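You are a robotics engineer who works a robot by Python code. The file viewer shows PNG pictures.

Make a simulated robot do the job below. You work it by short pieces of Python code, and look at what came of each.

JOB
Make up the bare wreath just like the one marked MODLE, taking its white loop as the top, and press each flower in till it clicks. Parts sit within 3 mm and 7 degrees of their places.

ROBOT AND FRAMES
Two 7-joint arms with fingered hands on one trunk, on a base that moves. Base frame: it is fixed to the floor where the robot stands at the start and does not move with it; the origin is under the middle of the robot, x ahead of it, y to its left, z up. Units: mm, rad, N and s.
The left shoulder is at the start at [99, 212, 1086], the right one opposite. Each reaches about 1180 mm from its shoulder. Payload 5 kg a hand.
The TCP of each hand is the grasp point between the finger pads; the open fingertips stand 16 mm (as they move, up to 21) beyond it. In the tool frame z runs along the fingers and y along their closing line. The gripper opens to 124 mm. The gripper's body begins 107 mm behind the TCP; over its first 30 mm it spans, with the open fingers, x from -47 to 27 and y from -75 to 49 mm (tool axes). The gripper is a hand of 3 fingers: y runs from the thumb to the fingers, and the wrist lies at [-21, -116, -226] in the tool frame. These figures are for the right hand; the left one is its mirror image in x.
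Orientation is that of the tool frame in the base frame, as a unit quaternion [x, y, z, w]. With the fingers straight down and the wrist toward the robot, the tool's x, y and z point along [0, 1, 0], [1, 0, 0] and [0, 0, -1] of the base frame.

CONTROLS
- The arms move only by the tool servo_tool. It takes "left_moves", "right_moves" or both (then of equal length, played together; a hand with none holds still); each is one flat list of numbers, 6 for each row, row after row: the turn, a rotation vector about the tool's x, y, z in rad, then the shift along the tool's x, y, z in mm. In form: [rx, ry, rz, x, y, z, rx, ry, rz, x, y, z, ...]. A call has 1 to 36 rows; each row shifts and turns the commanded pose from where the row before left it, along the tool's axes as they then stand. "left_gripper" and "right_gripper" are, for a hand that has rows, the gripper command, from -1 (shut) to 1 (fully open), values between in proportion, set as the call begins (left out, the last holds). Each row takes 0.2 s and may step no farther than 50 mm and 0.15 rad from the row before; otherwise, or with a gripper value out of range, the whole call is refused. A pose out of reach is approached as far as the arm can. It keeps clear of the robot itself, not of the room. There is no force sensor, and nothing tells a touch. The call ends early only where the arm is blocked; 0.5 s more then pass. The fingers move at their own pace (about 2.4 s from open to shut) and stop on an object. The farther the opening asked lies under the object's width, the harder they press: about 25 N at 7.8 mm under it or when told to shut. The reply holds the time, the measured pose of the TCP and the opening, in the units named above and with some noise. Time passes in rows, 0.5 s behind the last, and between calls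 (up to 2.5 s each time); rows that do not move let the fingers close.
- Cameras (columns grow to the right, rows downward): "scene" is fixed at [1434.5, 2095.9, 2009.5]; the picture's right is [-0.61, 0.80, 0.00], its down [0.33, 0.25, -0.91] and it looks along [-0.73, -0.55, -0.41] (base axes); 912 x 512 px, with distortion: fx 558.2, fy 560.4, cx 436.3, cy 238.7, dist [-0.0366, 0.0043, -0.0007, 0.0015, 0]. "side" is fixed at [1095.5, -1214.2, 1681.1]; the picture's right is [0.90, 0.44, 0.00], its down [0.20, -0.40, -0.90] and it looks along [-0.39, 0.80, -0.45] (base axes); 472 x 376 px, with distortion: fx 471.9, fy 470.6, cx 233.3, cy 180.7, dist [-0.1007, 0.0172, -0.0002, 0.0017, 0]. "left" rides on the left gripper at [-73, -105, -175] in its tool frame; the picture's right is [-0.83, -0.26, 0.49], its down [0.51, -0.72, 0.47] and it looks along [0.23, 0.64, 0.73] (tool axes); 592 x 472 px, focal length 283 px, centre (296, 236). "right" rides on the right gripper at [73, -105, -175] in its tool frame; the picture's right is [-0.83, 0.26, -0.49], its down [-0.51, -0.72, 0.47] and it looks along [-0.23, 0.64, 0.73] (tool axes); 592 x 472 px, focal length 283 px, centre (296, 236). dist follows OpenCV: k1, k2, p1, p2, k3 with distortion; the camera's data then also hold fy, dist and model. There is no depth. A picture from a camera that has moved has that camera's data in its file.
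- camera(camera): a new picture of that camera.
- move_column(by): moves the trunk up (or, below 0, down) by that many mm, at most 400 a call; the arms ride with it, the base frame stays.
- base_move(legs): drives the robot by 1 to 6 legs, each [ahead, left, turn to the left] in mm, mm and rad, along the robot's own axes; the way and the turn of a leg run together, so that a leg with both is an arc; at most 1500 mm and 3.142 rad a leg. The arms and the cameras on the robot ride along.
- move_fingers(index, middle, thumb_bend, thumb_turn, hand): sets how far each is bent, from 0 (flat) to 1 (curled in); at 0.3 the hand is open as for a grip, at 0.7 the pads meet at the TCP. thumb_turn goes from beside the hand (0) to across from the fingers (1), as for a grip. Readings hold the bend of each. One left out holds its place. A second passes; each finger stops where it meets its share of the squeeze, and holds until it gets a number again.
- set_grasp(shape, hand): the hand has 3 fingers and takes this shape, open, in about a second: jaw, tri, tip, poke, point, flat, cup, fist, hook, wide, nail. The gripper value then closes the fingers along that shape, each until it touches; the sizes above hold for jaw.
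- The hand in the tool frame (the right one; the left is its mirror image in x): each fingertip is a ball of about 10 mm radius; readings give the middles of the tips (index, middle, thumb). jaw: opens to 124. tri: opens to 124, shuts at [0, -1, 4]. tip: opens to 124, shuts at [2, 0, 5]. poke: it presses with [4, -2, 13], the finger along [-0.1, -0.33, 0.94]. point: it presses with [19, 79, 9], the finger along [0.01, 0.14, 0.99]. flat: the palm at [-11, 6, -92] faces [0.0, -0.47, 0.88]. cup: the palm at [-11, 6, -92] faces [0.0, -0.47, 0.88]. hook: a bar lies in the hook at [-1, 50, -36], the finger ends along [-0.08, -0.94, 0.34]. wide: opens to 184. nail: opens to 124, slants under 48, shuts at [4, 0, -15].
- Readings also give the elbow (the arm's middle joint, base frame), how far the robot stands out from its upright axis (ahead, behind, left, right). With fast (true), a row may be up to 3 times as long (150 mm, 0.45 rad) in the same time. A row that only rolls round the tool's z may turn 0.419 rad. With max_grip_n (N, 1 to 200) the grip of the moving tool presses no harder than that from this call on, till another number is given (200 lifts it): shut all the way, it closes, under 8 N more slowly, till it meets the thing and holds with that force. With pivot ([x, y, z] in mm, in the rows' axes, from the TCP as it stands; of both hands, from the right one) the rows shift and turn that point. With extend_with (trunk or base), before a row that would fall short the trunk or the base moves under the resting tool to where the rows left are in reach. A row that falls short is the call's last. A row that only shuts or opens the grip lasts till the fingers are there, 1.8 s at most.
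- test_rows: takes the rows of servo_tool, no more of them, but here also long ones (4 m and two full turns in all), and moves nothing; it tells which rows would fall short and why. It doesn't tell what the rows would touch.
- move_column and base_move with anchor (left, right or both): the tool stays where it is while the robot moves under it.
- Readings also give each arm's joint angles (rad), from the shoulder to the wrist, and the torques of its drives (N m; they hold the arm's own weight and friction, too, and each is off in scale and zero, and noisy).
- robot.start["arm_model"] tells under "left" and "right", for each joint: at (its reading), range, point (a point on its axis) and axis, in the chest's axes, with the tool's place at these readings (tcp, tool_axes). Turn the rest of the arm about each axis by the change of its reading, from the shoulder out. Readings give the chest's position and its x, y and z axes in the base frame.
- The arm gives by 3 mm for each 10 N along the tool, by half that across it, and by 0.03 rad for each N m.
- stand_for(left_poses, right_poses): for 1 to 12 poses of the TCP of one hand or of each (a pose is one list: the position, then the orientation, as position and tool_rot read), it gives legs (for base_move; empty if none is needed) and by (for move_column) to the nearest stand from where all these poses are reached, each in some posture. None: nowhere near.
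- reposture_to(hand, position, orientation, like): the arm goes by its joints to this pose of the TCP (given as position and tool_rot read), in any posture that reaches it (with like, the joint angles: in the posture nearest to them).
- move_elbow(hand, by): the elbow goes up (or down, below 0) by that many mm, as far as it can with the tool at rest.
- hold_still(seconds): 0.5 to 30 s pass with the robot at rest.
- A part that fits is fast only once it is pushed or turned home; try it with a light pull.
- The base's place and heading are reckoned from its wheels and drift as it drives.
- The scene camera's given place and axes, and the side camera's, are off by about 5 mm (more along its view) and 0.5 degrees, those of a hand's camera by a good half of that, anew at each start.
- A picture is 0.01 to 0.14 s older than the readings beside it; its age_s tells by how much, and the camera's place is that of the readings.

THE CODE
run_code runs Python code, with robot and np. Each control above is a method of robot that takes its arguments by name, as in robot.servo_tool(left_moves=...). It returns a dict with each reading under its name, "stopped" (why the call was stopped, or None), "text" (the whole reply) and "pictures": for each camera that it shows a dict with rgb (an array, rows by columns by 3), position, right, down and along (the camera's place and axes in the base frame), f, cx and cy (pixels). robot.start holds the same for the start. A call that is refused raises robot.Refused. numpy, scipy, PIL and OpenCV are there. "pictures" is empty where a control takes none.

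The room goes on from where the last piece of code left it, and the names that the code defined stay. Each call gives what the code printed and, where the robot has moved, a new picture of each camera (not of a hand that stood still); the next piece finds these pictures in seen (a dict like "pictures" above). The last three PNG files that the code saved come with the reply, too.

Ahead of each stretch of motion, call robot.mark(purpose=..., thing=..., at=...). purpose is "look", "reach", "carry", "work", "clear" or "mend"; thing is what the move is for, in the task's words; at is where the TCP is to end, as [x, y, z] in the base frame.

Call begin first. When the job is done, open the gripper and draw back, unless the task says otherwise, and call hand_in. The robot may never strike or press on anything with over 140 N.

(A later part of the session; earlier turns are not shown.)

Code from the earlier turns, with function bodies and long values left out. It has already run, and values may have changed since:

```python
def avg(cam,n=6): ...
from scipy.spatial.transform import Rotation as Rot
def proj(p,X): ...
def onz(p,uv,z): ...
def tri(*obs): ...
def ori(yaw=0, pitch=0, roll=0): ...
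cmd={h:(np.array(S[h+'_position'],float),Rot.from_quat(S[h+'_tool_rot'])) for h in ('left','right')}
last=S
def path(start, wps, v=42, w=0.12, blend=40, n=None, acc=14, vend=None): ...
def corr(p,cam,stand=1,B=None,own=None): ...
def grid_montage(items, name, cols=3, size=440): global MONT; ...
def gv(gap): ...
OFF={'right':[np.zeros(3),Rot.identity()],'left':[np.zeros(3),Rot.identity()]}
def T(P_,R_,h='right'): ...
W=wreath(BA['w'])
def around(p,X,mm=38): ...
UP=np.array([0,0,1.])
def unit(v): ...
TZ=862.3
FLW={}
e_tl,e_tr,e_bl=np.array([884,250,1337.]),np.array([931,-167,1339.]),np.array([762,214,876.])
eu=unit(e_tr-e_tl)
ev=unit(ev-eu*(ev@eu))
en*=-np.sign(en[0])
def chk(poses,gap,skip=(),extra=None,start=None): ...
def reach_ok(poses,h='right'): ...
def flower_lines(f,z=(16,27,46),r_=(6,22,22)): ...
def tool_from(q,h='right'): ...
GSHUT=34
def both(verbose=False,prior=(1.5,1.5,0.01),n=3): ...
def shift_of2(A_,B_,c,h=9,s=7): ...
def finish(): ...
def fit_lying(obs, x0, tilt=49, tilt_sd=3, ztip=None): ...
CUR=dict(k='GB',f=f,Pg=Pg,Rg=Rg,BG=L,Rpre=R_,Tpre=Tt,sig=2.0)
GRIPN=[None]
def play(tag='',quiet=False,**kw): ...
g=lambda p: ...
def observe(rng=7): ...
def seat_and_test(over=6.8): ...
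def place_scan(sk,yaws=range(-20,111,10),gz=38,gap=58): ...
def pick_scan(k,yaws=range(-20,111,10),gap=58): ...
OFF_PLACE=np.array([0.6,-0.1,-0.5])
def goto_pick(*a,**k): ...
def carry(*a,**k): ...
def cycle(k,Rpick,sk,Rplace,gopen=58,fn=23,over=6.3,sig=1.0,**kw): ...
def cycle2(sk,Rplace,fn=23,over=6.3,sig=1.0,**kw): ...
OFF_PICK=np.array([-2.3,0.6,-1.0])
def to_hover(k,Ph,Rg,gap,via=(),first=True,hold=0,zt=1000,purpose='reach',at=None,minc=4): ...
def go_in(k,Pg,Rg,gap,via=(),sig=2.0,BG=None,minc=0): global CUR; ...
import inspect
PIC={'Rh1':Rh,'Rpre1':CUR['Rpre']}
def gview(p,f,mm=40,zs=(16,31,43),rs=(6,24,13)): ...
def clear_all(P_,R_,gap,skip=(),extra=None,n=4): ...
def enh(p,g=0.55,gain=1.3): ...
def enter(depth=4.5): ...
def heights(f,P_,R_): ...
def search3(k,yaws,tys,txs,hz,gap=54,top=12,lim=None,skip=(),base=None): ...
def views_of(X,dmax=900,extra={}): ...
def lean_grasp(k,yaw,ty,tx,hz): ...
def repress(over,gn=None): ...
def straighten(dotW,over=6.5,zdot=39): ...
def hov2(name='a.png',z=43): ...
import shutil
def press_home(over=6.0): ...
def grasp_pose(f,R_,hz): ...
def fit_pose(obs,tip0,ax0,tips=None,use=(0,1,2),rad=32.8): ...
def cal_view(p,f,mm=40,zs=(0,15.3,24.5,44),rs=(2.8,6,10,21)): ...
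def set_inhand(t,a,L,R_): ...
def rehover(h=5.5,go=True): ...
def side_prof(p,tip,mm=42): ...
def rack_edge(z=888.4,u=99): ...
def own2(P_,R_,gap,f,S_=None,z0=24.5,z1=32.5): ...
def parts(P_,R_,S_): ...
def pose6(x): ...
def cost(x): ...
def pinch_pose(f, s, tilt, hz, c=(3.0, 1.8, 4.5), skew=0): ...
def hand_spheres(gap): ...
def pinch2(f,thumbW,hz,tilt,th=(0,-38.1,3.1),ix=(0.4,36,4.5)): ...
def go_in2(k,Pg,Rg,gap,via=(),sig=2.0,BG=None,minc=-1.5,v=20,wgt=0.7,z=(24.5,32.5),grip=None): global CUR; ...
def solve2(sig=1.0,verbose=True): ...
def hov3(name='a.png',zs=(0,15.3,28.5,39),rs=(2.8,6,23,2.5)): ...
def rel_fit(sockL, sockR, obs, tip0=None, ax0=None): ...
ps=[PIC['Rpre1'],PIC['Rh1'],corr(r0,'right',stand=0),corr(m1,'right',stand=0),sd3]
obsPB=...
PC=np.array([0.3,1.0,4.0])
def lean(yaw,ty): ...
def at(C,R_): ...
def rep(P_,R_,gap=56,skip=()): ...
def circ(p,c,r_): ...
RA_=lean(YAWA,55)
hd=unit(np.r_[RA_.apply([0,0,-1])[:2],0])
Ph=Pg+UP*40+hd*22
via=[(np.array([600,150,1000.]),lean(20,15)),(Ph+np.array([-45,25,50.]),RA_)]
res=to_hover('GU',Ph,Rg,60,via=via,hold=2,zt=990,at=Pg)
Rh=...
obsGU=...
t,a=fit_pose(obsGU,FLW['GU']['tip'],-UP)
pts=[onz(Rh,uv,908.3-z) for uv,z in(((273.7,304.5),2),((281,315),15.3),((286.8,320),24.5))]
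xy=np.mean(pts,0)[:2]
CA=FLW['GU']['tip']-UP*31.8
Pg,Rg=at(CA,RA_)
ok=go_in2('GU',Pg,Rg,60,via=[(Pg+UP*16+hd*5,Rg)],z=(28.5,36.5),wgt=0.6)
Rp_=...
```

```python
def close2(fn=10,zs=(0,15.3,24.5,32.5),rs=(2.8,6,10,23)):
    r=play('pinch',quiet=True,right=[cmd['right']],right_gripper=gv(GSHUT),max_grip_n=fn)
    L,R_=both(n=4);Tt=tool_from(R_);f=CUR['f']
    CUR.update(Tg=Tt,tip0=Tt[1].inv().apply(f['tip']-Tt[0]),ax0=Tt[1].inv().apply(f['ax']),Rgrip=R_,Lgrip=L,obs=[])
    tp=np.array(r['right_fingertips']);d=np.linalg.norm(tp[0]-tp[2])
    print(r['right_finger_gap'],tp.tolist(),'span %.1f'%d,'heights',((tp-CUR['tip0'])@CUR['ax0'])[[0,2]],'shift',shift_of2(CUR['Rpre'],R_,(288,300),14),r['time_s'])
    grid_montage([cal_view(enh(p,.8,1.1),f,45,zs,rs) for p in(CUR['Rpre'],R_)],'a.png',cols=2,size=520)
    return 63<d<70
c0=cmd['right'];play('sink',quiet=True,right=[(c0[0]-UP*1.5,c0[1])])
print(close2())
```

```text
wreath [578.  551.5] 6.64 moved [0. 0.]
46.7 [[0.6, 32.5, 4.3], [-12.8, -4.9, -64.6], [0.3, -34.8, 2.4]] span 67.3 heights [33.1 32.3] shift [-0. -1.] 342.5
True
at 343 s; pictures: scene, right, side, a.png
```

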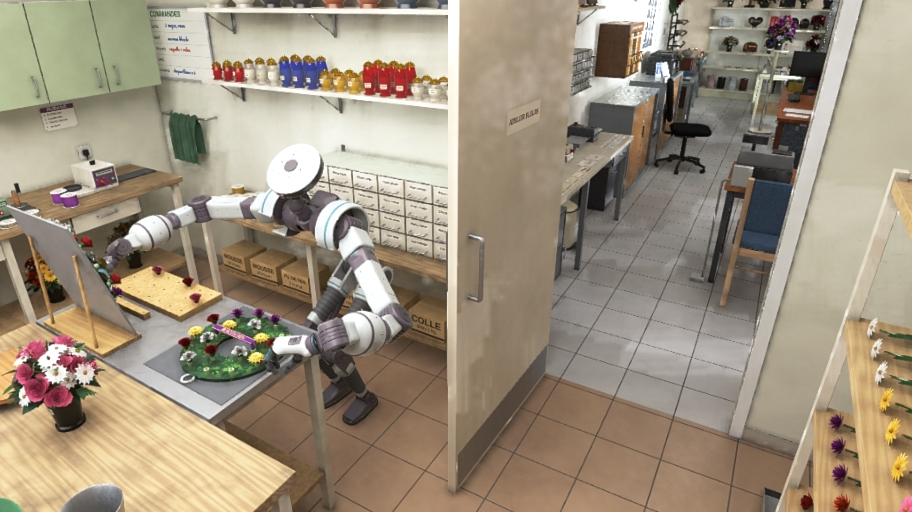

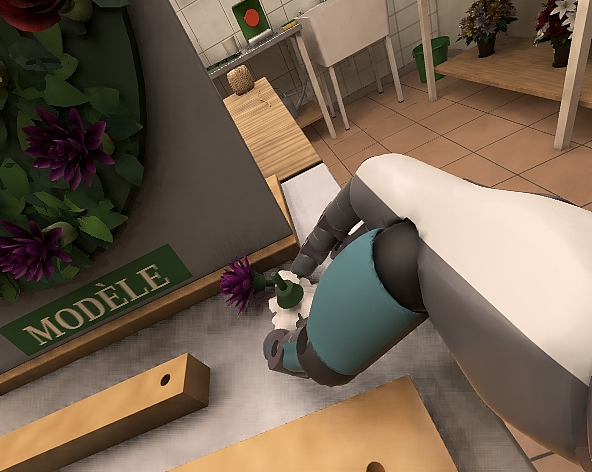

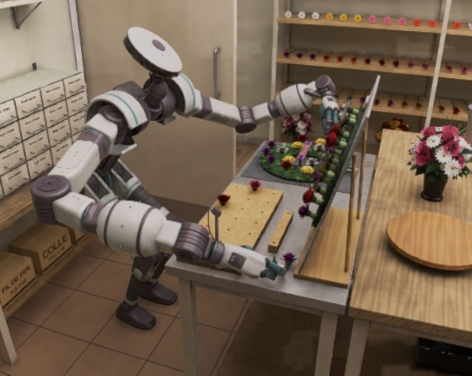

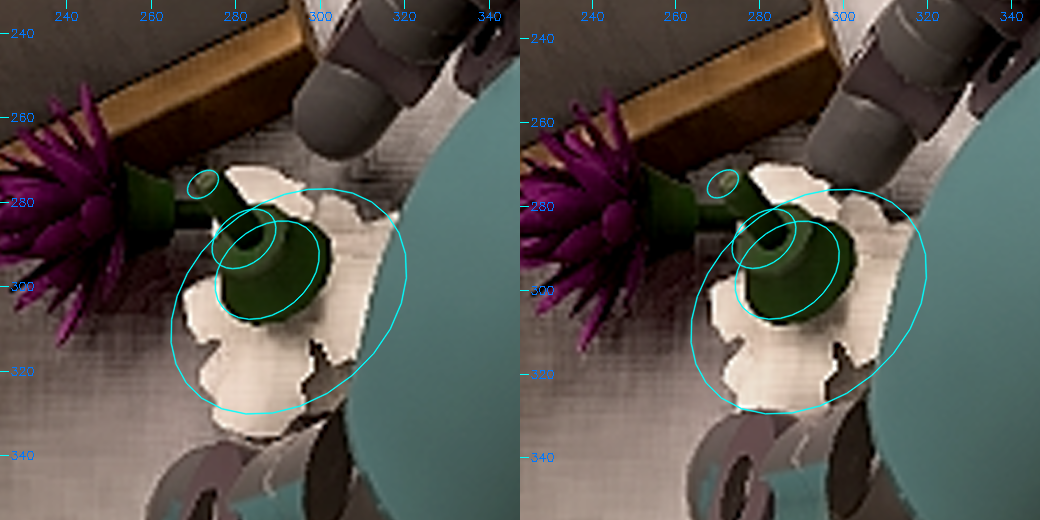

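```python
CUR['tipT'],CUR['axT']=CUR['tip0'].copy(),CUR['ax0'].copy();print(CUR['tipT'],CUR['axT']*57.3,CUR['tipT']+32.5*CUR['axT'])
RB_=lean(30,-63);SP=np.array([592,88,888.7+22.4])
print('flower axis at B',RB_.apply(CUR['axT']),np.degrees(np.arccos(RB_.apply(CUR['axT'])[2])))
CT=CUR['tipT']+32.5*CUR['axT']
OFF['right'][0]=OFF_PLACE.copy()*0.5
c0=cmd['right'];PBh=SP+UP*9-RB_.apply(CT)
pre=[(c0[0]+UP*z+hd*0.1*z,c0[1]) for z in(1,5,13,26)]
wps=[(c0[0]+np.array([-22,-4,68.]),c0[1]),(np.array([640,-60,965.]),lean(5,0)),T(PBh+UP*26,RB_),T(PBh,RB_)]
pr=pre+path(pre[-1],wps,blend=26,acc=18,vend=8)
hl=np.array([np.r_[CUR['tipT']+CUR['axT']*z,r_] for z,r_ in((2,3),(9,3),(20,9),(32.5,23))])
c=chk(pr[len(pre):],46,skip=('GU',),extra=hl,start=pre[-1]);ok=reach_ok(pr);print(len(pr),c,ok)
if ok and c[0]>4:
    robot.mark(purpose='carry',thing='grey flower (turn it over)',at=(SP-RB_.apply(CT)).tolist())
    r=play('over the rack',right=pr,max_grip_n=14);print(r['right_fingertips'],r['right_elbow'],r['right_joint angles'])
    Lh,Rh=both(n=4);Tt=tool_from(Rh);f=dict(tip=Tt[0]+Tt[1].apply(CUR['tipT']),ax=Tt[1].apply(CUR['axT']))
    print(f,Tt[0]+Tt[1].apply(CT)-SP,shift_of2(CUR['Rgrip'],Rh,(285,292),12))
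    grid_montage([cal_view(enh(p,.8,1.1),f,45,(0,15.3,24.5,32.5),(2.8,6,10,23)) for p in(Rh,Lh)],'a.png',cols=2,size=520)
```

```text
[ 27.6   0.2 -14.8] [-47.   -0.   32.8] [1.  0.1 3.8]
flower axis at B [ 0.4 -0.8  0.5] 61.938960336535175
28 (8.7, 'rack', 23) True
right at [589.3  90.4 919.8] err [-0.8 -0.1 -3.2] rot err(base,deg) [0.18, -0.01, 0.02] gap 46.2 t 348.6 stopped None
[[0.6, 32.5, 4.3], [-13.1, -3.0, -70.6], [0.4, -33.4, 2.9]] [326.0, -237.6, 1082.3] [2.196, 0.81, -1.679, 2.299, 0.325, -1.789, 0.48]
 wreath [578.  551.4] 6.61 moved [ 0. -0.]
{'tip': array([577.1, 112.5, 902.6]), 'ax': array([ 0.4, -0.8,  0.5])} [-0.6 -0.4  6.7] [-1.4 -9. ]
at 349 s; pictures: scene, right, side, a.png
```

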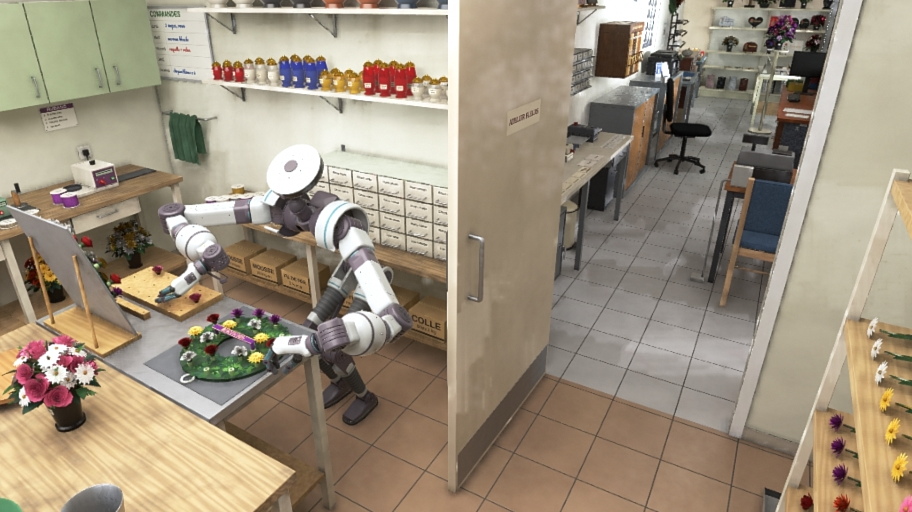

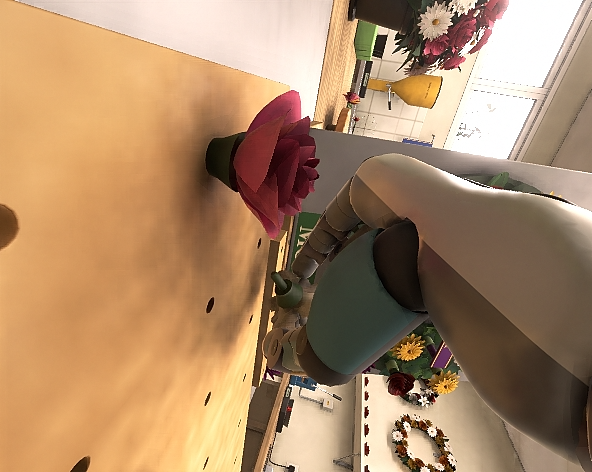

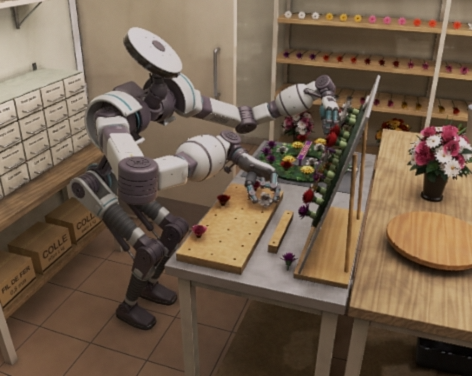

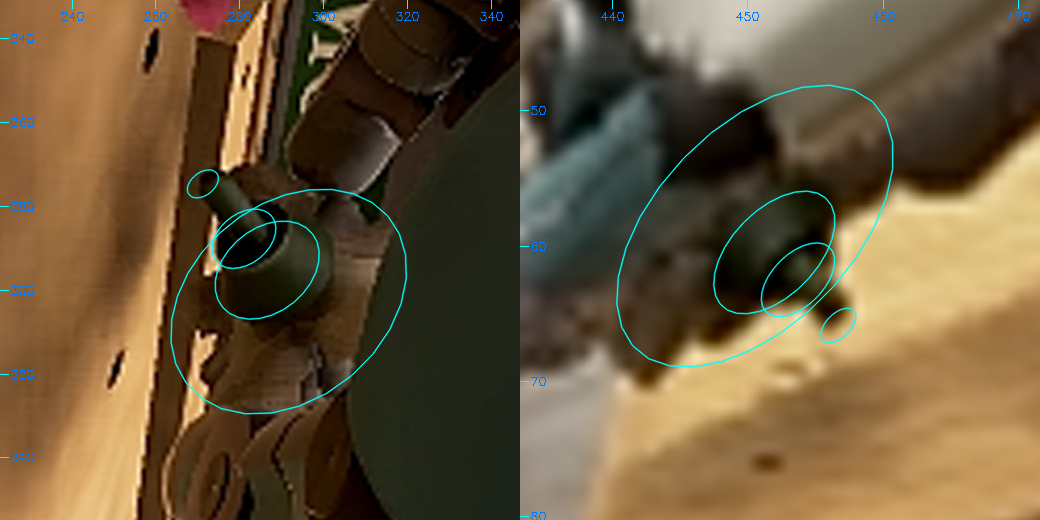

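```python
c0=cmd['right'];dz=6.7+0.5
r=play('lay down',right=[(c0[0]-UP*dz*t,c0[1]) for t in(.45,.85,1)])
Rl=both(n=2)[1];Tt=tool_from(Rl);print(Tt[0]+Tt[1].apply(CT)-SP)
r=play('open',right=[cmd['right']]*2,right_gripper=gv(60));print(r['right_fingertips'])
Lh,Rh=both(n=4);PIC['GUlaid']=Rh;PIC['GUlaidL']=Lh
a0=unit(np.r_[f['ax'][:2],0])*np.sin(np.radians(53))+UP*np.cos(np.radians(53))
Cn=SP-unit(np.r_[f['ax'][:2],0])*3.5-UP*1.5;fl=dict(col='grey',tip=Cn-a0*32.5,ax=a0);print(fl)
grid_montage([cal_view(enh(p,.6,1.2),fl,45,(0,15.3,24.5,32.5),(2.8,6,10,23)) for p in(Rh,Lh)],'a.png',cols=2,size=600)
```

```text
right at [590.5  90.8 916.3] err [0.4 0.3 0.5] rot err(base,deg) [0.3, -0.44, -0.08] gap 46.5 t 349.5 stopped None
 wreath [578.5 551.1] 6.67 moved [ 0.5 -0.3]
[-1.   0.8  2.5]
right at [590.5  90.4 913.1] err [ 0.4 -0.1 -2.7] rot err(base,deg) [0.4, -0.14, 0.04] gap 60.3 t 351.1 stopped None
[[-0.1, 39.9, 4.9], [-13.1, -4.1, -57.6], [0.1, -40.4, 3.3]]
 wreath [578.  551.4] 6.63 moved [-0.6  0.3]
{'col': 'grey', 'tip': array([577.4, 113.6, 890. ]), 'ax': array([ 0.4, -0.7,  0.6])}
at 351 s; pictures: scene, right, side, a.png
```

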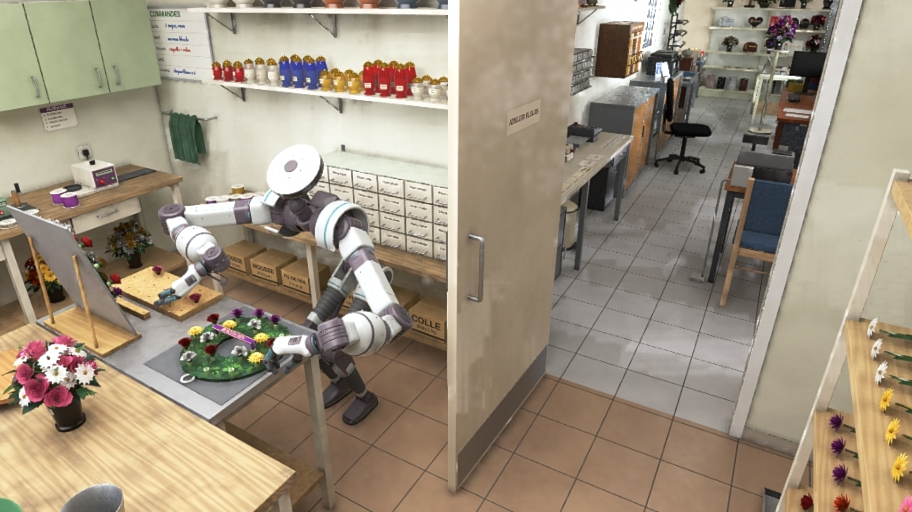

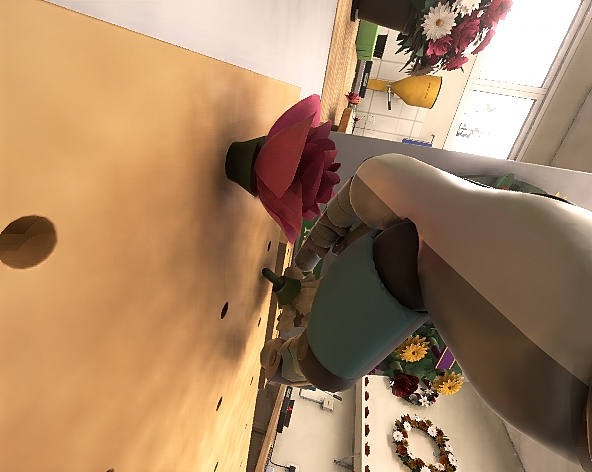

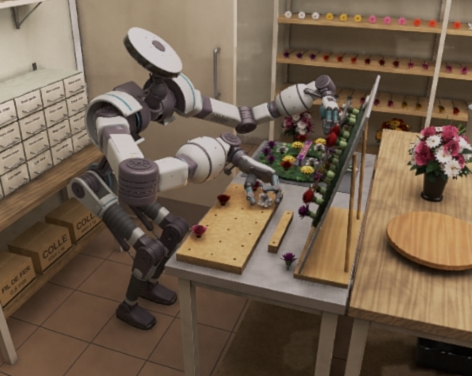

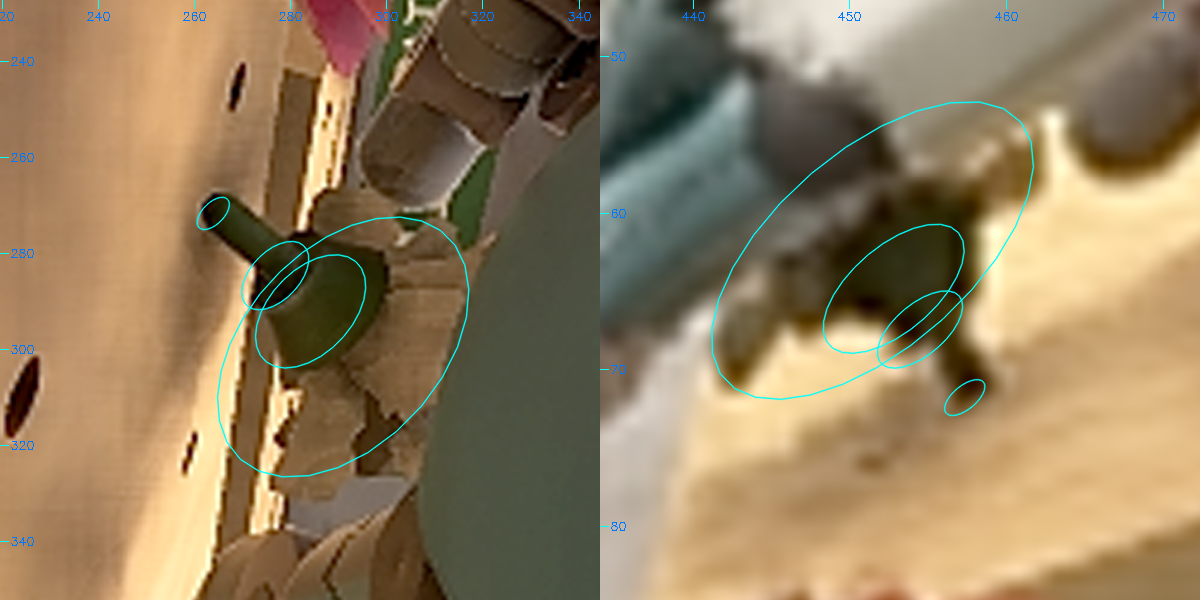

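```python
obsG=[(Rh,(265.7,271.4),2.5,.7),(Rh,(279.3,283.3),15.3,1.2),(Rh,(288.5,289.5),25.5,1.2),(Lh,(457,70.5),2.5,.8),(Lh,(452.8,62.5),25.5,1.0)]
t,a=fit_lying(obsG,(577.4,113.6,-60),tilt=51,tilt_sd=3,ztip=888.7+1.2)
FLW['GU']=dict(col='grey',tip=t,ax=a);f=FLW['GU']
az=np.degrees(np.arctan2(a[1],a[0]));tl=np.degrees(np.arccos(a[2]));CC=t+a*32.8
RC_=lean(az+90,tl-13);Pg,Rg=at(CC,RC_);print(az,tl,CC,CC-SP)
c0=cmd['right'];Tt=tool_from(Rh);off0=Tt[0]-c0[0];C0=Tt[0]+Tt[1].apply(PC)
n=17;s_=(1-np.cos(np.pi*np.arange(1,n+1)/n))/2*0.55+0.45*np.arange(1,n+1)/n
rv=(c0[1].inv()*RC_).as_rotvec();pr=[]
for s in s_:
    Rk=c0[1]*Rot.from_rotvec(rv*s);Ck=C0+(CC-C0)*min(1,s*2.5)+UP*3*np.sin(np.pi*s);pr.append((Ck-Rk.apply(PC)-off0*(1-s)-s*OFF_PICK*0.6,Rk))
print('max step',np.linalg.norm(rv)*np.diff(np.r_[0,s_]).max(),chk(pr,60,skip=('GU',)),min(own2(*p,60,f,z0=28.5,z1=36.5) for p in pr),[round(own2(*p,60,f,z0=28.5,z1=36.5),1) for p in pr])
ok=reach_ok(pr)
if ok:
    robot.mark(purpose='reach',thing='grey flower',at=Pg.tolist())
    r=play('swing over',right=pr);print(r['right_elbow'],r['right_joint angles'])
    Lh,Rh=both(n=4);Tt=tool_from(Rh);print(Tt[0]-Pg,((Tt[0]+Tt[1].apply(r['right_fingertips'])-t)@a)[[0,2]])
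    grid_montage([cal_view(enh(p,.7,1.1),f,45,(0,15.3,25.5,32.5,44),(2.8,6,11,23,8)) for p in(Rh,Lh)],'a.png',cols=2,size=600)
```

```text
tip [576.3 115.6 889.9] az -59.5 tilt 46.4 sd [1.2 0.7] [3.4 1.8] head [589.5  93.2 914.7] res [ 0.6  0.4 -0.7 -1.  -0.6  0.4  0.3  0.7  0.3  1.3 -1.5]
-59.53007432850528 46.44884712658059 [588.4  95.2 912.5] [-3.6  7.2  1.4]
max step 0.12998638890616265 (13.2, 'rack', 16) 2.850565016035093 [2.9, 4.5, 5.6, 5.5, 5.4, 5.4, 5.5, 5.6, 5.7, 5.7, 5.8, 5.7, 5.7, 5.6, 5.6, 5.5, 5.5]
right at [591.7  92.2 915. ] err [ 1.6  0.  -1.3] rot err(base,deg) [0.07, -0.54, -0.17] gap 60.4 t 355.2 stopped None
[198.4, -337.4, 1030.6] [1.92, 1.133, -1.199, 1.836, 1.918, -0.969, 0.237]
 wreath [578.  551.2] 6.64 moved [-0.  -0.3]
[ 1.1  0.8 -1.2] [31.3 32.4]
at 355 s; pictures: scene, right, side, a.png
```

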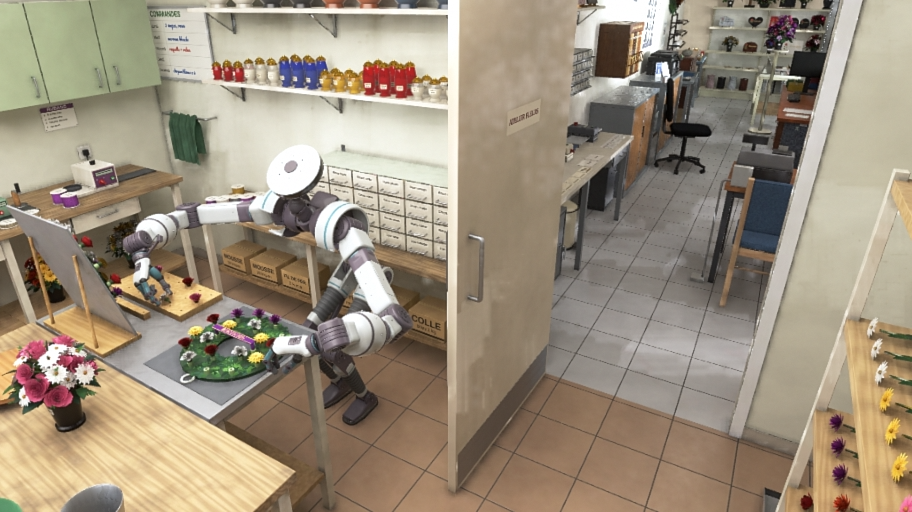

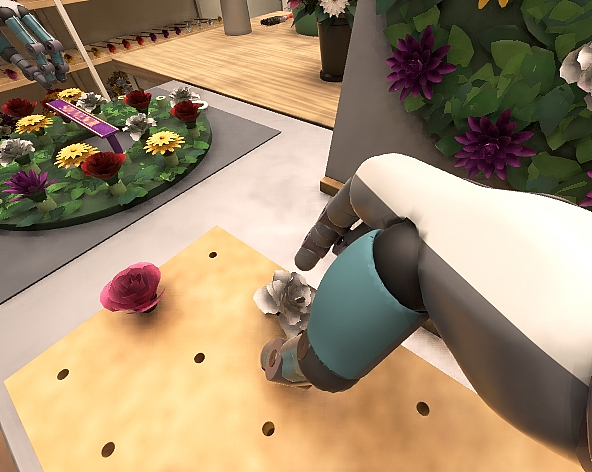

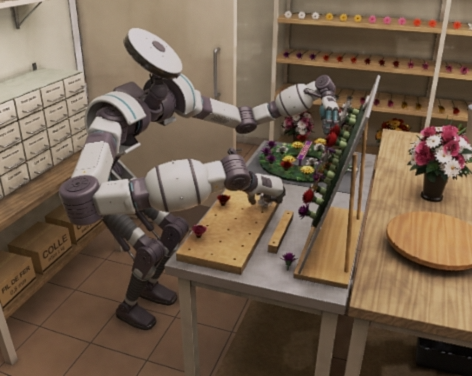

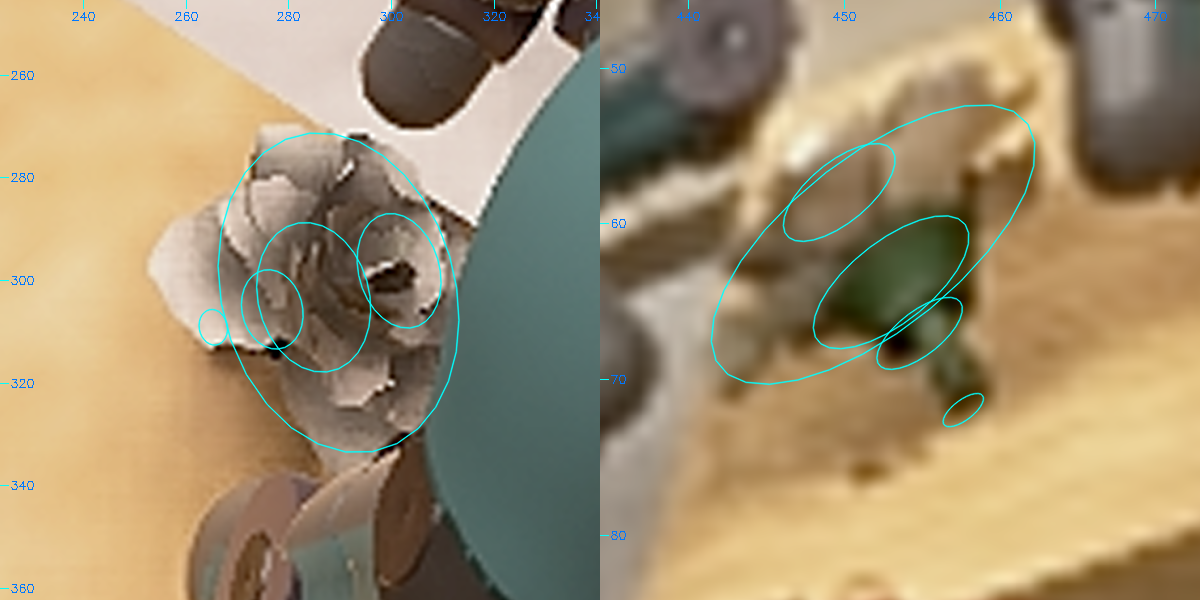

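```python
obsG2=obsG+[(Rh,(297.5,297),44,2.0),(Lh,(457.2,70.7),2.5,.8),(Lh,(453,62.7),25.5,1.0)]
t,a=fit_lying(obsG2,(576.3,115.6,-60),tilt=48.4,tilt_sd=2,ztip=888.7+1.2)
FLW['GU'].update(tip=t,ax=a);f=FLW['GU'];Tt=tool_from(Rh)
cT=Tt[1].inv().apply(t+a*31.5-Tt[0]);print('centre in tool',cT,'axis in tool',Tt[1].inv().apply(a)*57.3)
d=Tt[1].apply(cT-PC);print(d)
CUR=dict(k='GU',f=f,Pg=Tt[0]+d,Rg=Tt[1],BG=Lh,Rpre=Rh,Lpre=Lh,Tpre=Tt,sig=1.5)
if np.linalg.norm(d)>1.5:
    c0=cmd['right'];play('centre',quiet=True,right=[(c0[0]+d*s,c0[1]) for s in(.6,.9)])
print(close2(zs=(0,15.3,25.5,32.5,44),rs=(2.8,6,11,23,8)))
```

```text
tip [575.6 116.1 889.9] az -59.9 tilt 45.1 sd [0.9 0.6] [2.6 1.3] head [588.4  94.  915.3] res [ 0.4  0.2 -0.5 -1.1 -0.2  0.3  0.7  0.6  0.7  1.   1.   0.3  0.3  0.5  0.4  0.8 -1.7]
centre in tool [ 2.5 -0.8  4.4] axis in tool [-11.5   0.  -56.1]
[-2.6  0.8  0.8]
 wreath [578.1 551.4] 6.65 moved [0.2 0.2]
47.1 [[0.3, 31.6, 5.1], [-11.7, -3.8, -66.5], [-0.7, -34.1, 3.0]] span 65.7 heights [29.6 31.8] shift [ 3.8 -3.1] 357.2
True
at 357 s; pictures: scene, right, side, a.png
```

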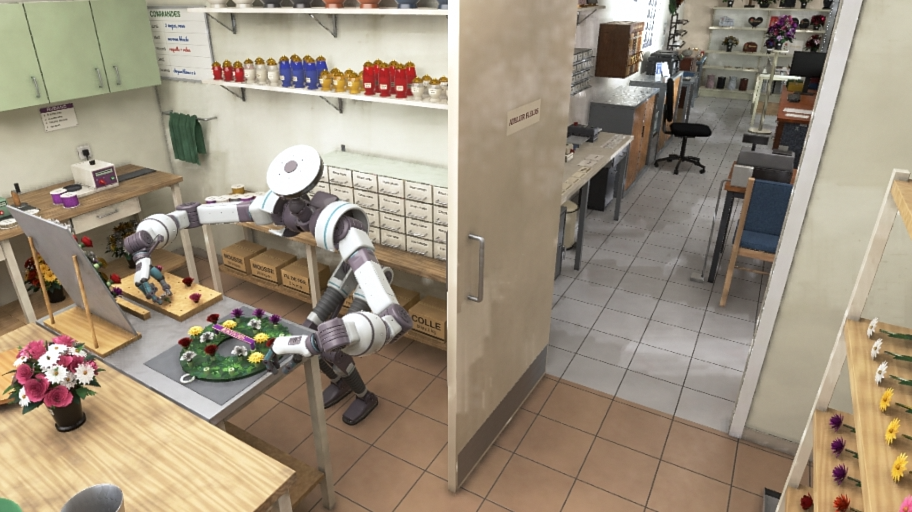

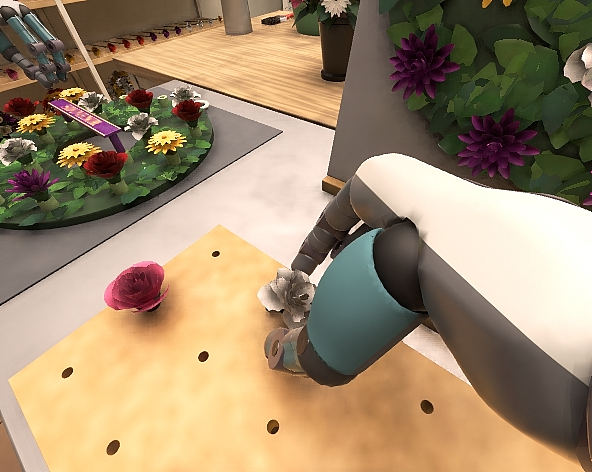

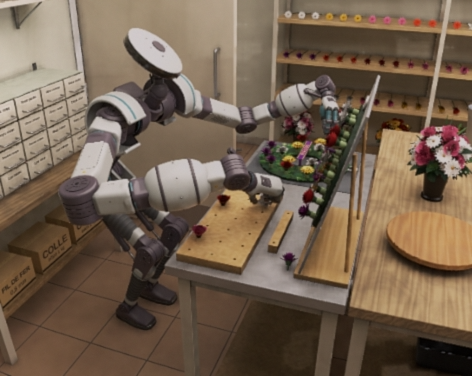

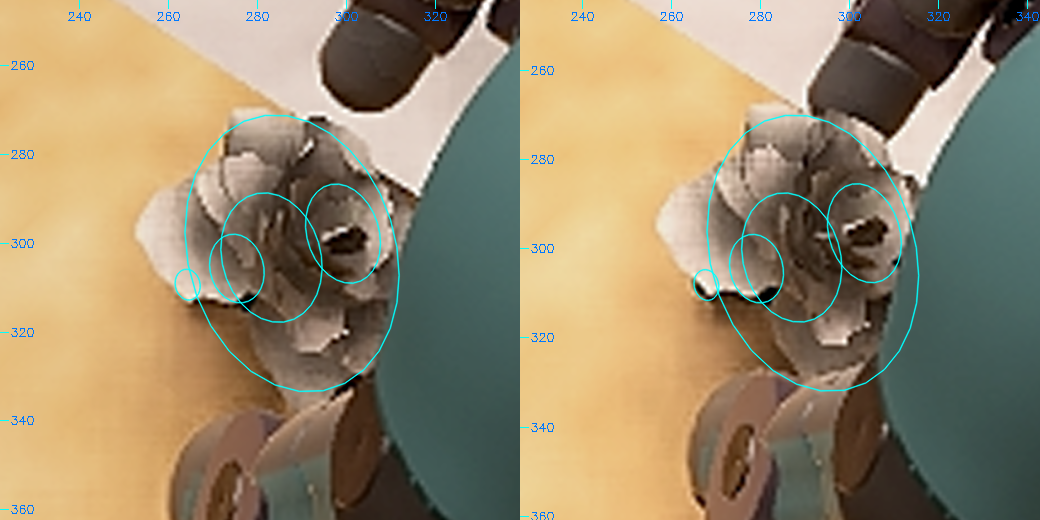

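```python
CUR['own']=[(np.array([269,308.5]),2.5,1.5)]
CUR['tipT'],CUR['axT']=solve2(sig=1.5)
GRIPN[0]=14
ok=carry('O12',ori(3),lift=(1.5,6,15,28),hov=7)
print(ok,last['right_fingertips'])
if 'Th' in CUR:
    hov3('b.png',zs=(0,15.3,25.5,32.5,44),rs=(2.8,6,11,23,8));hov2()
```

```text
in hand: tip [ 6.8  0.4 34.2] sd [1.  1.  1.4] axis*57 [-11.6  -0.2 -56.1] cost 0.1
O12 rows 22 clear (17.6, 'I1', 17) True
right at [725.2 611.8 934. ] err [-0.4  1.1 -1.2] rot err(base,deg) [0.12, -0.38, 0.14] gap 46.0 t 362.1 stopped None
 gap 46.0 elbow [422.0, 231.3, 1158.2] q [2.36, -0.23, -1.648, 0.99, 1.091, -1.47, 1.133]
 wreath [578.3 552.5] 6.74 moved [0.2 1.1]
 pin fit [-0.3  0.1 -1.4] q 0.29 visible 19 head shift px [ 0.5 -0.1]
 in hand: tip [ 6.9  0.6 34.1] sd [0.8 0.7 0.8] axis*57 [-11.2   0.3 -56.2] cost 0.2
 tip - socket [-1.5  0.1  6.8] axis*57 [ 0.3  0.3 57.3]
True [[0.3, 31.6, 5.1], [-11.6, -2.7, -71.6], [-0.1, -33.0, 2.2]]
at 362 s; pictures: scene, right, side, b.png, a.png
```

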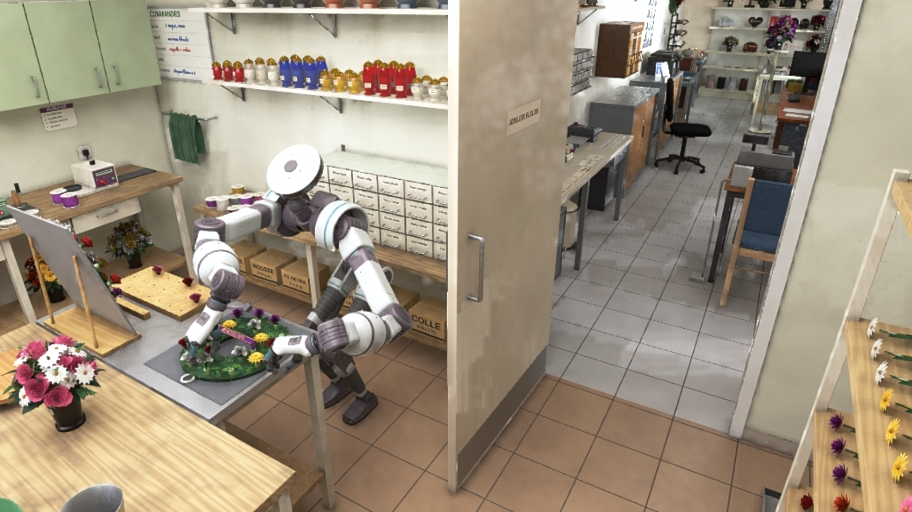

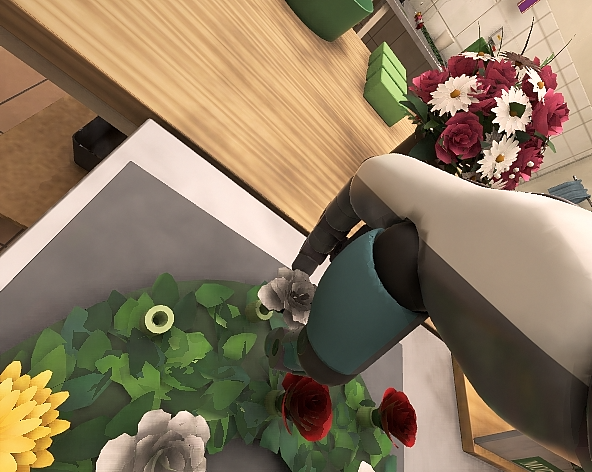

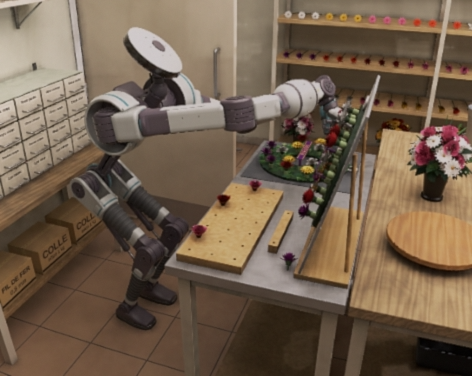

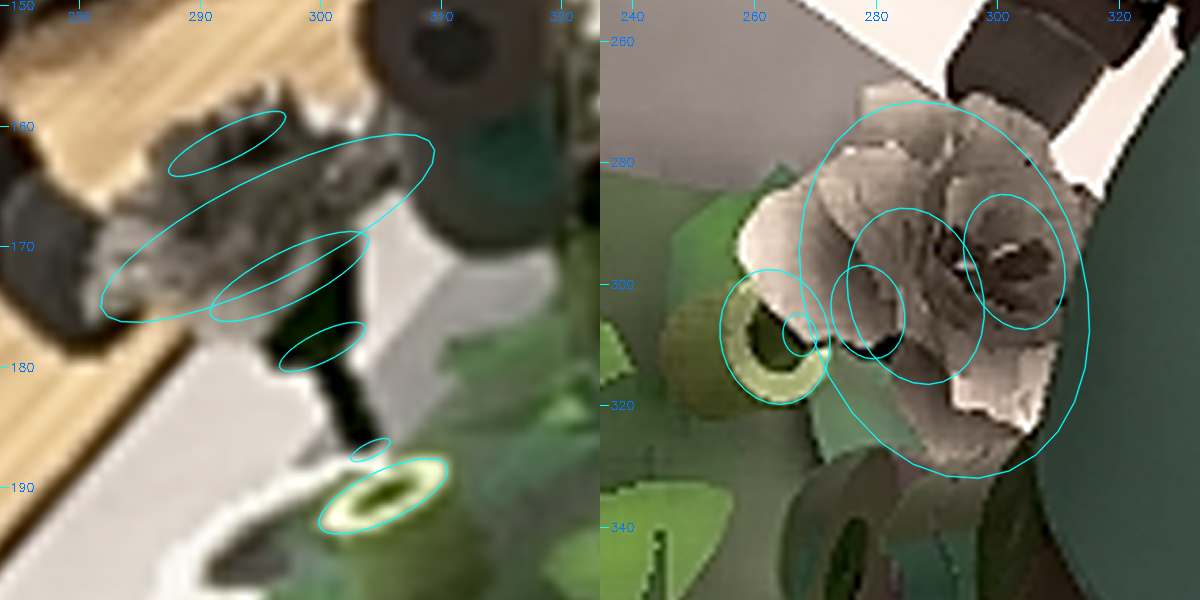

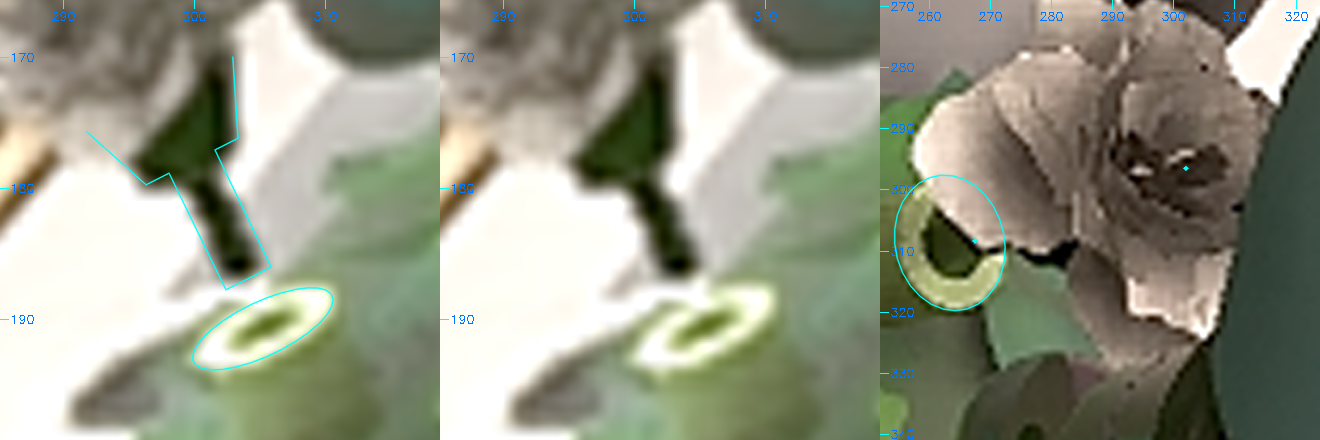

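```python
GRIPN[0]=22
enter(5.0)
e=CUR['Te'][0]+CUR['Te'][1].apply(CUR['tipT'])-W['O12']
shutil.copy('a.png','b.png')
exec(inspect.getsource(press_home).replace('pull(3.8)','pull(4.8)'))
if e[2]<-3.3: ok=press_home(5.8)
print(last['right_fingertips'])
```

```text
wreath [578.1 551.9] 6.72 moved [-0.2 -0.6]
 entered: tip - socket [-0.4 -0.9 -5.2] give -0.2 force [ 0.2 -0.5 -0.2] slip [-0.6 -0.1]
 wreath [578.9 552. ] 6.75 moved [0.8 0.1]
 pressed: tip - socket [  0.1  -1.3 -16.2] give 4.9 force [ 1.6 -0.5  7.5] gap 44.2 slip [ 0.2 -0.1]
 pull: flower rose 3.2 mm, wreath beside it rose 3.1 mm own view of wreath moved px [-1.1  0.1] force [ 2.  -0.1 -6.6]
 wreath near it rose 2.9 (3 patches)
fast
[[0.8, 31.1, 5.1], [-11.6, -2.7, -71.6], [-0.1, -33.0, 2.2]]
at 366 s; pictures: scene, right, side, b.png, a.png
```

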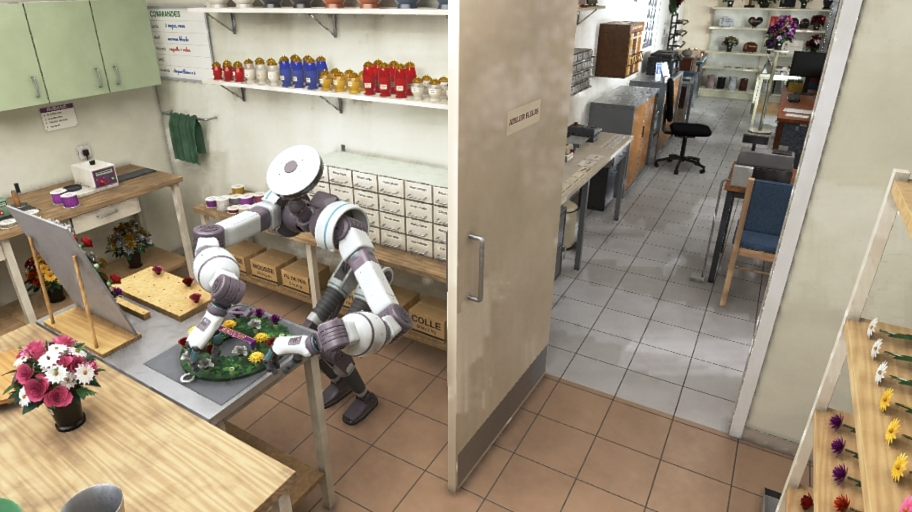

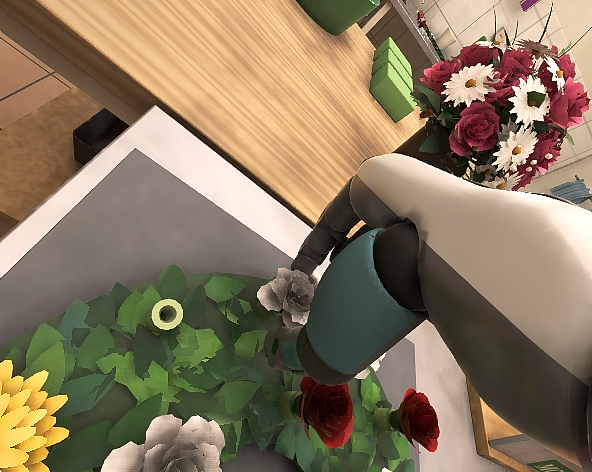

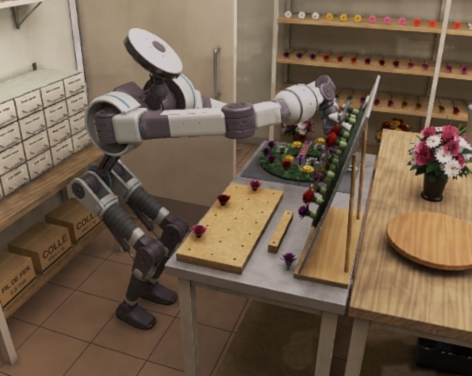

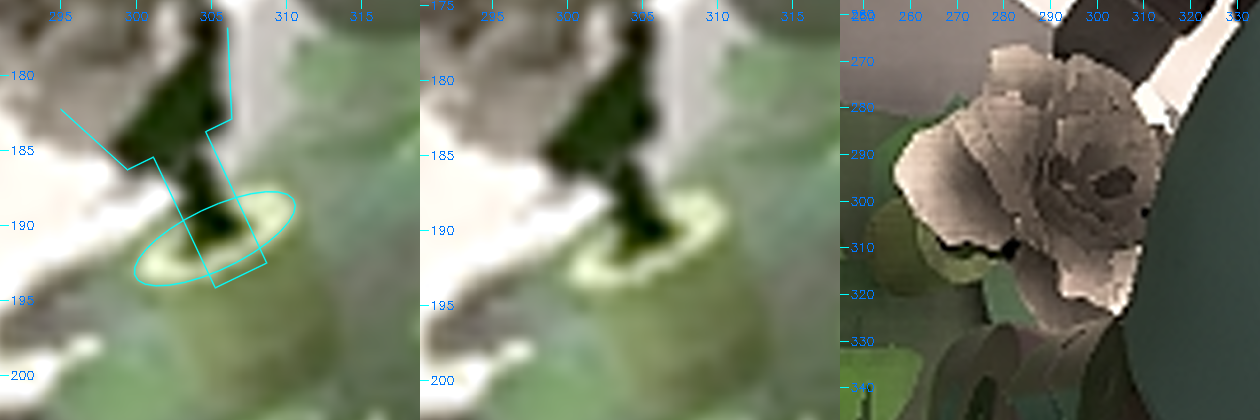

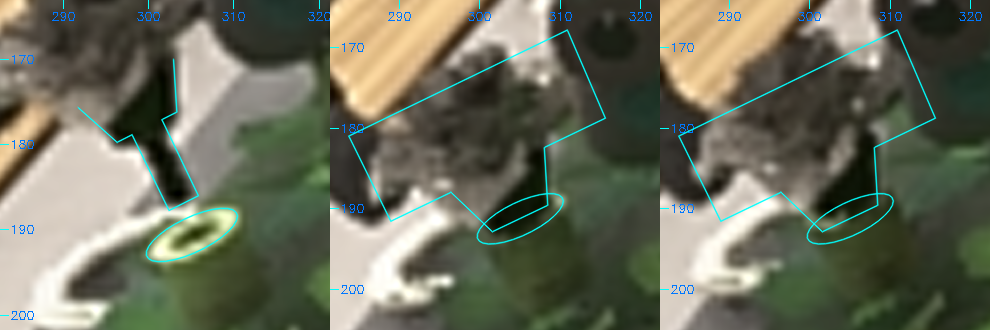

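```python
PIC['GUpre']=Rp_;print(Rp_['position'])
f=FLW['PB']
ps2=[PIC['GUh'],PIC['GUpre'],PIC['Rpre1']]
grid_montage([around(enh(p,.55,1.35),f['tip']+f['ax']*22+[12,-12,0],70)+tuple(proj(p,l) for l in flower_lines(f,(0,15.3,25.5,30,46),(2.8,6,11,23,3)))+(proj(p,[e_bl+eu*s for s in np.linspace(300,420,12)]),proj(p,[e_bl+eu*420+ev*s for s in np.linspace(0,80,12)])) for p in ps2],'a.png',cols=3,size=640)
print(e_bl,eu.round(3).tolist(),ev.round(3).tolist(),en.round(3).tolist())
```

```text
[ 601.  -247.7 1037.8]
[762. 214. 876.] [0.112, -0.994, 0.005] [0.26, 0.034, 0.965] [-0.959, -0.107, 0.262]
at 366 s; pictures: a.png
```

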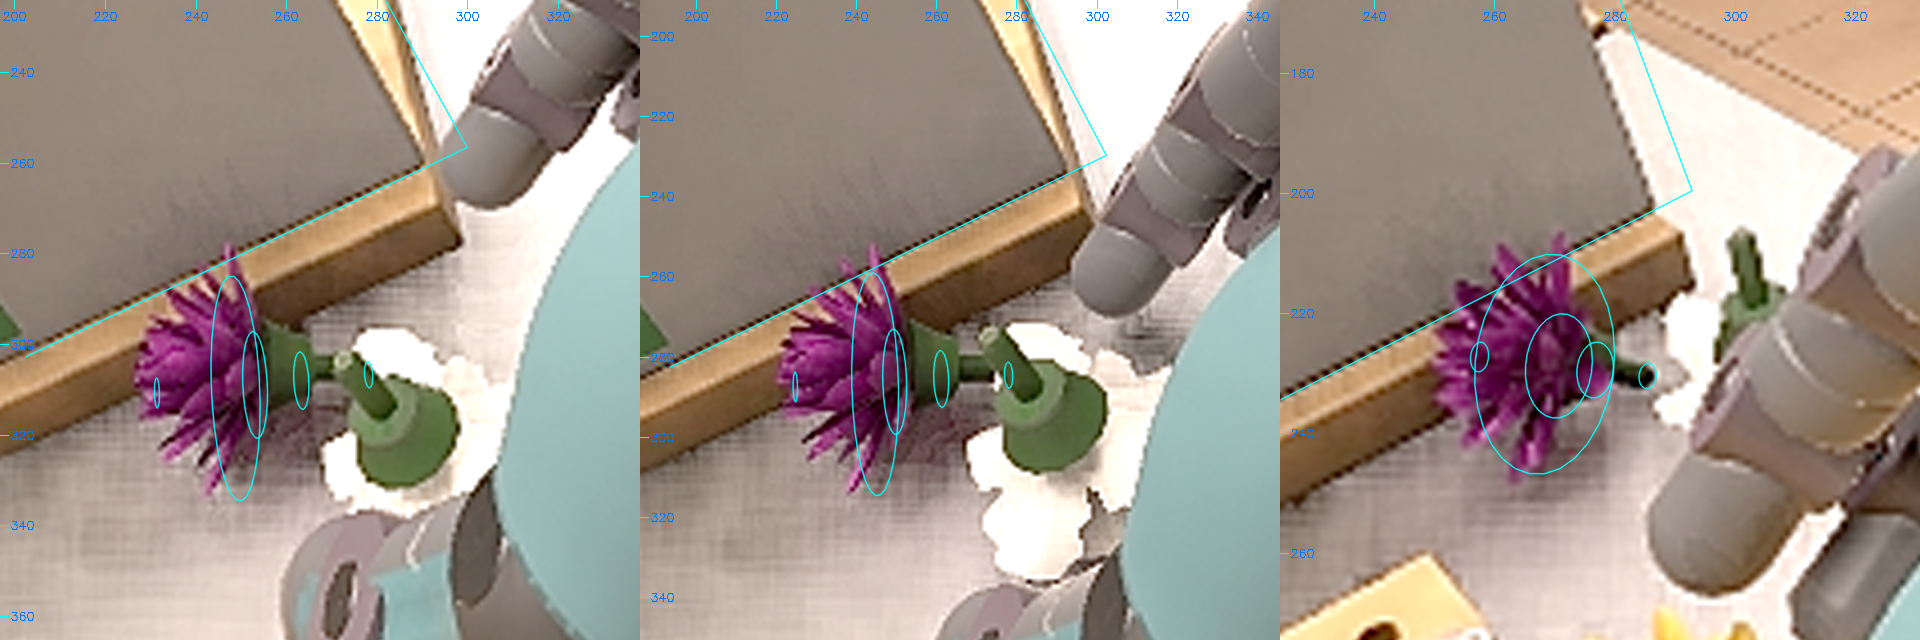

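```python
g1,g2,g3=ps2
print('bottom',[onz(g1,uv,TZ) for uv in((299,277.5),(200,324))],onz(g3,(293,215.5),TZ),onz(g2,(188,307.5),TZ))
print('top corner',tri((g1,(295.5,268)),(g2,(297.5,242)),(g3,(290.5,207.3))))
print('board corner',tri((g1,(291,260)),(g2,(293,232)),(g3,(286,202.7))))
for z in(873,875,877): print(z,[onz(g1,uv,z)[:2] for uv in((295.5,268),(200,311.5),(291,260),(200,302.5))])
obsPB2=obsPB+[(g1,(264.5,305.5),15.3,1),(g1,(253.5,305.5),25.5,1),(g1,(229,306),47,1.5),(g2,(264,283),15.3,1),(g2,(251.5,283),25.5,1),(g2,(223,284),47,1.5)]
t,a=fit_lying(obsPB2,(768,-172,100),tilt=50,tilt_sd=3,ztip=TZ+1.2);FLW['PB'].update(tip=t,ax=a)
grid_montage([around(enh(p,.55,1.35),t+a*22,45)+tuple(proj(p,l) for l in flower_lines(FLW['PB'],(0,15.3,25.5,30,46),(2.8,6,11,23,3))) for p in ps2],'a.png',cols=3,size=500)
```

```text
bottom [array([ 796. , -194.2,  862.3]), array([781.1, -73.2, 862.3])] [ 794.8 -193.1  862.3] [780.9 -70.  862.3]
top corner (array([ 801.8, -194.9,  872. ]), array([0.3, 0.2, 0.2]))
board corner (array([ 811.2, -193. ,  876.8]), array([0.9, 1.2, 0.3]))
873 [array([ 800.3, -195.2]), array([788.6, -79.4]), array([ 814.3, -191.1]), array([801.8, -76.6])]
875 [array([ 798.2, -195.9]), array([786.7, -81.2]), array([ 812.1, -191.9]), array([799.7, -78.5])]
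877 [array([ 796.2, -196.6]), array([784.7, -83. ]), array([ 809.9, -192.6]), array([797.7, -80.3])]
tip [ 768.4 -170.1  863.5] az 102.0 tilt 51.1 sd [0.9 0.5] [2.9 1.7] head [ 762.6 -142.7  886.1] res [ 0.5 -1.5  0.2 -0.6 -0.1  0.1  0.6 -1.   0.1 -0.7 -0.2 -1.1  0.8 -1.3 -0.2  1.2  0.5  1.4 -0.4  0.4  0.4  0.8  1.5  0.7 -1.9  0.2 -1.   0.3  1.1 -0.3  0.4]
at 366 s; pictures: a.png
```

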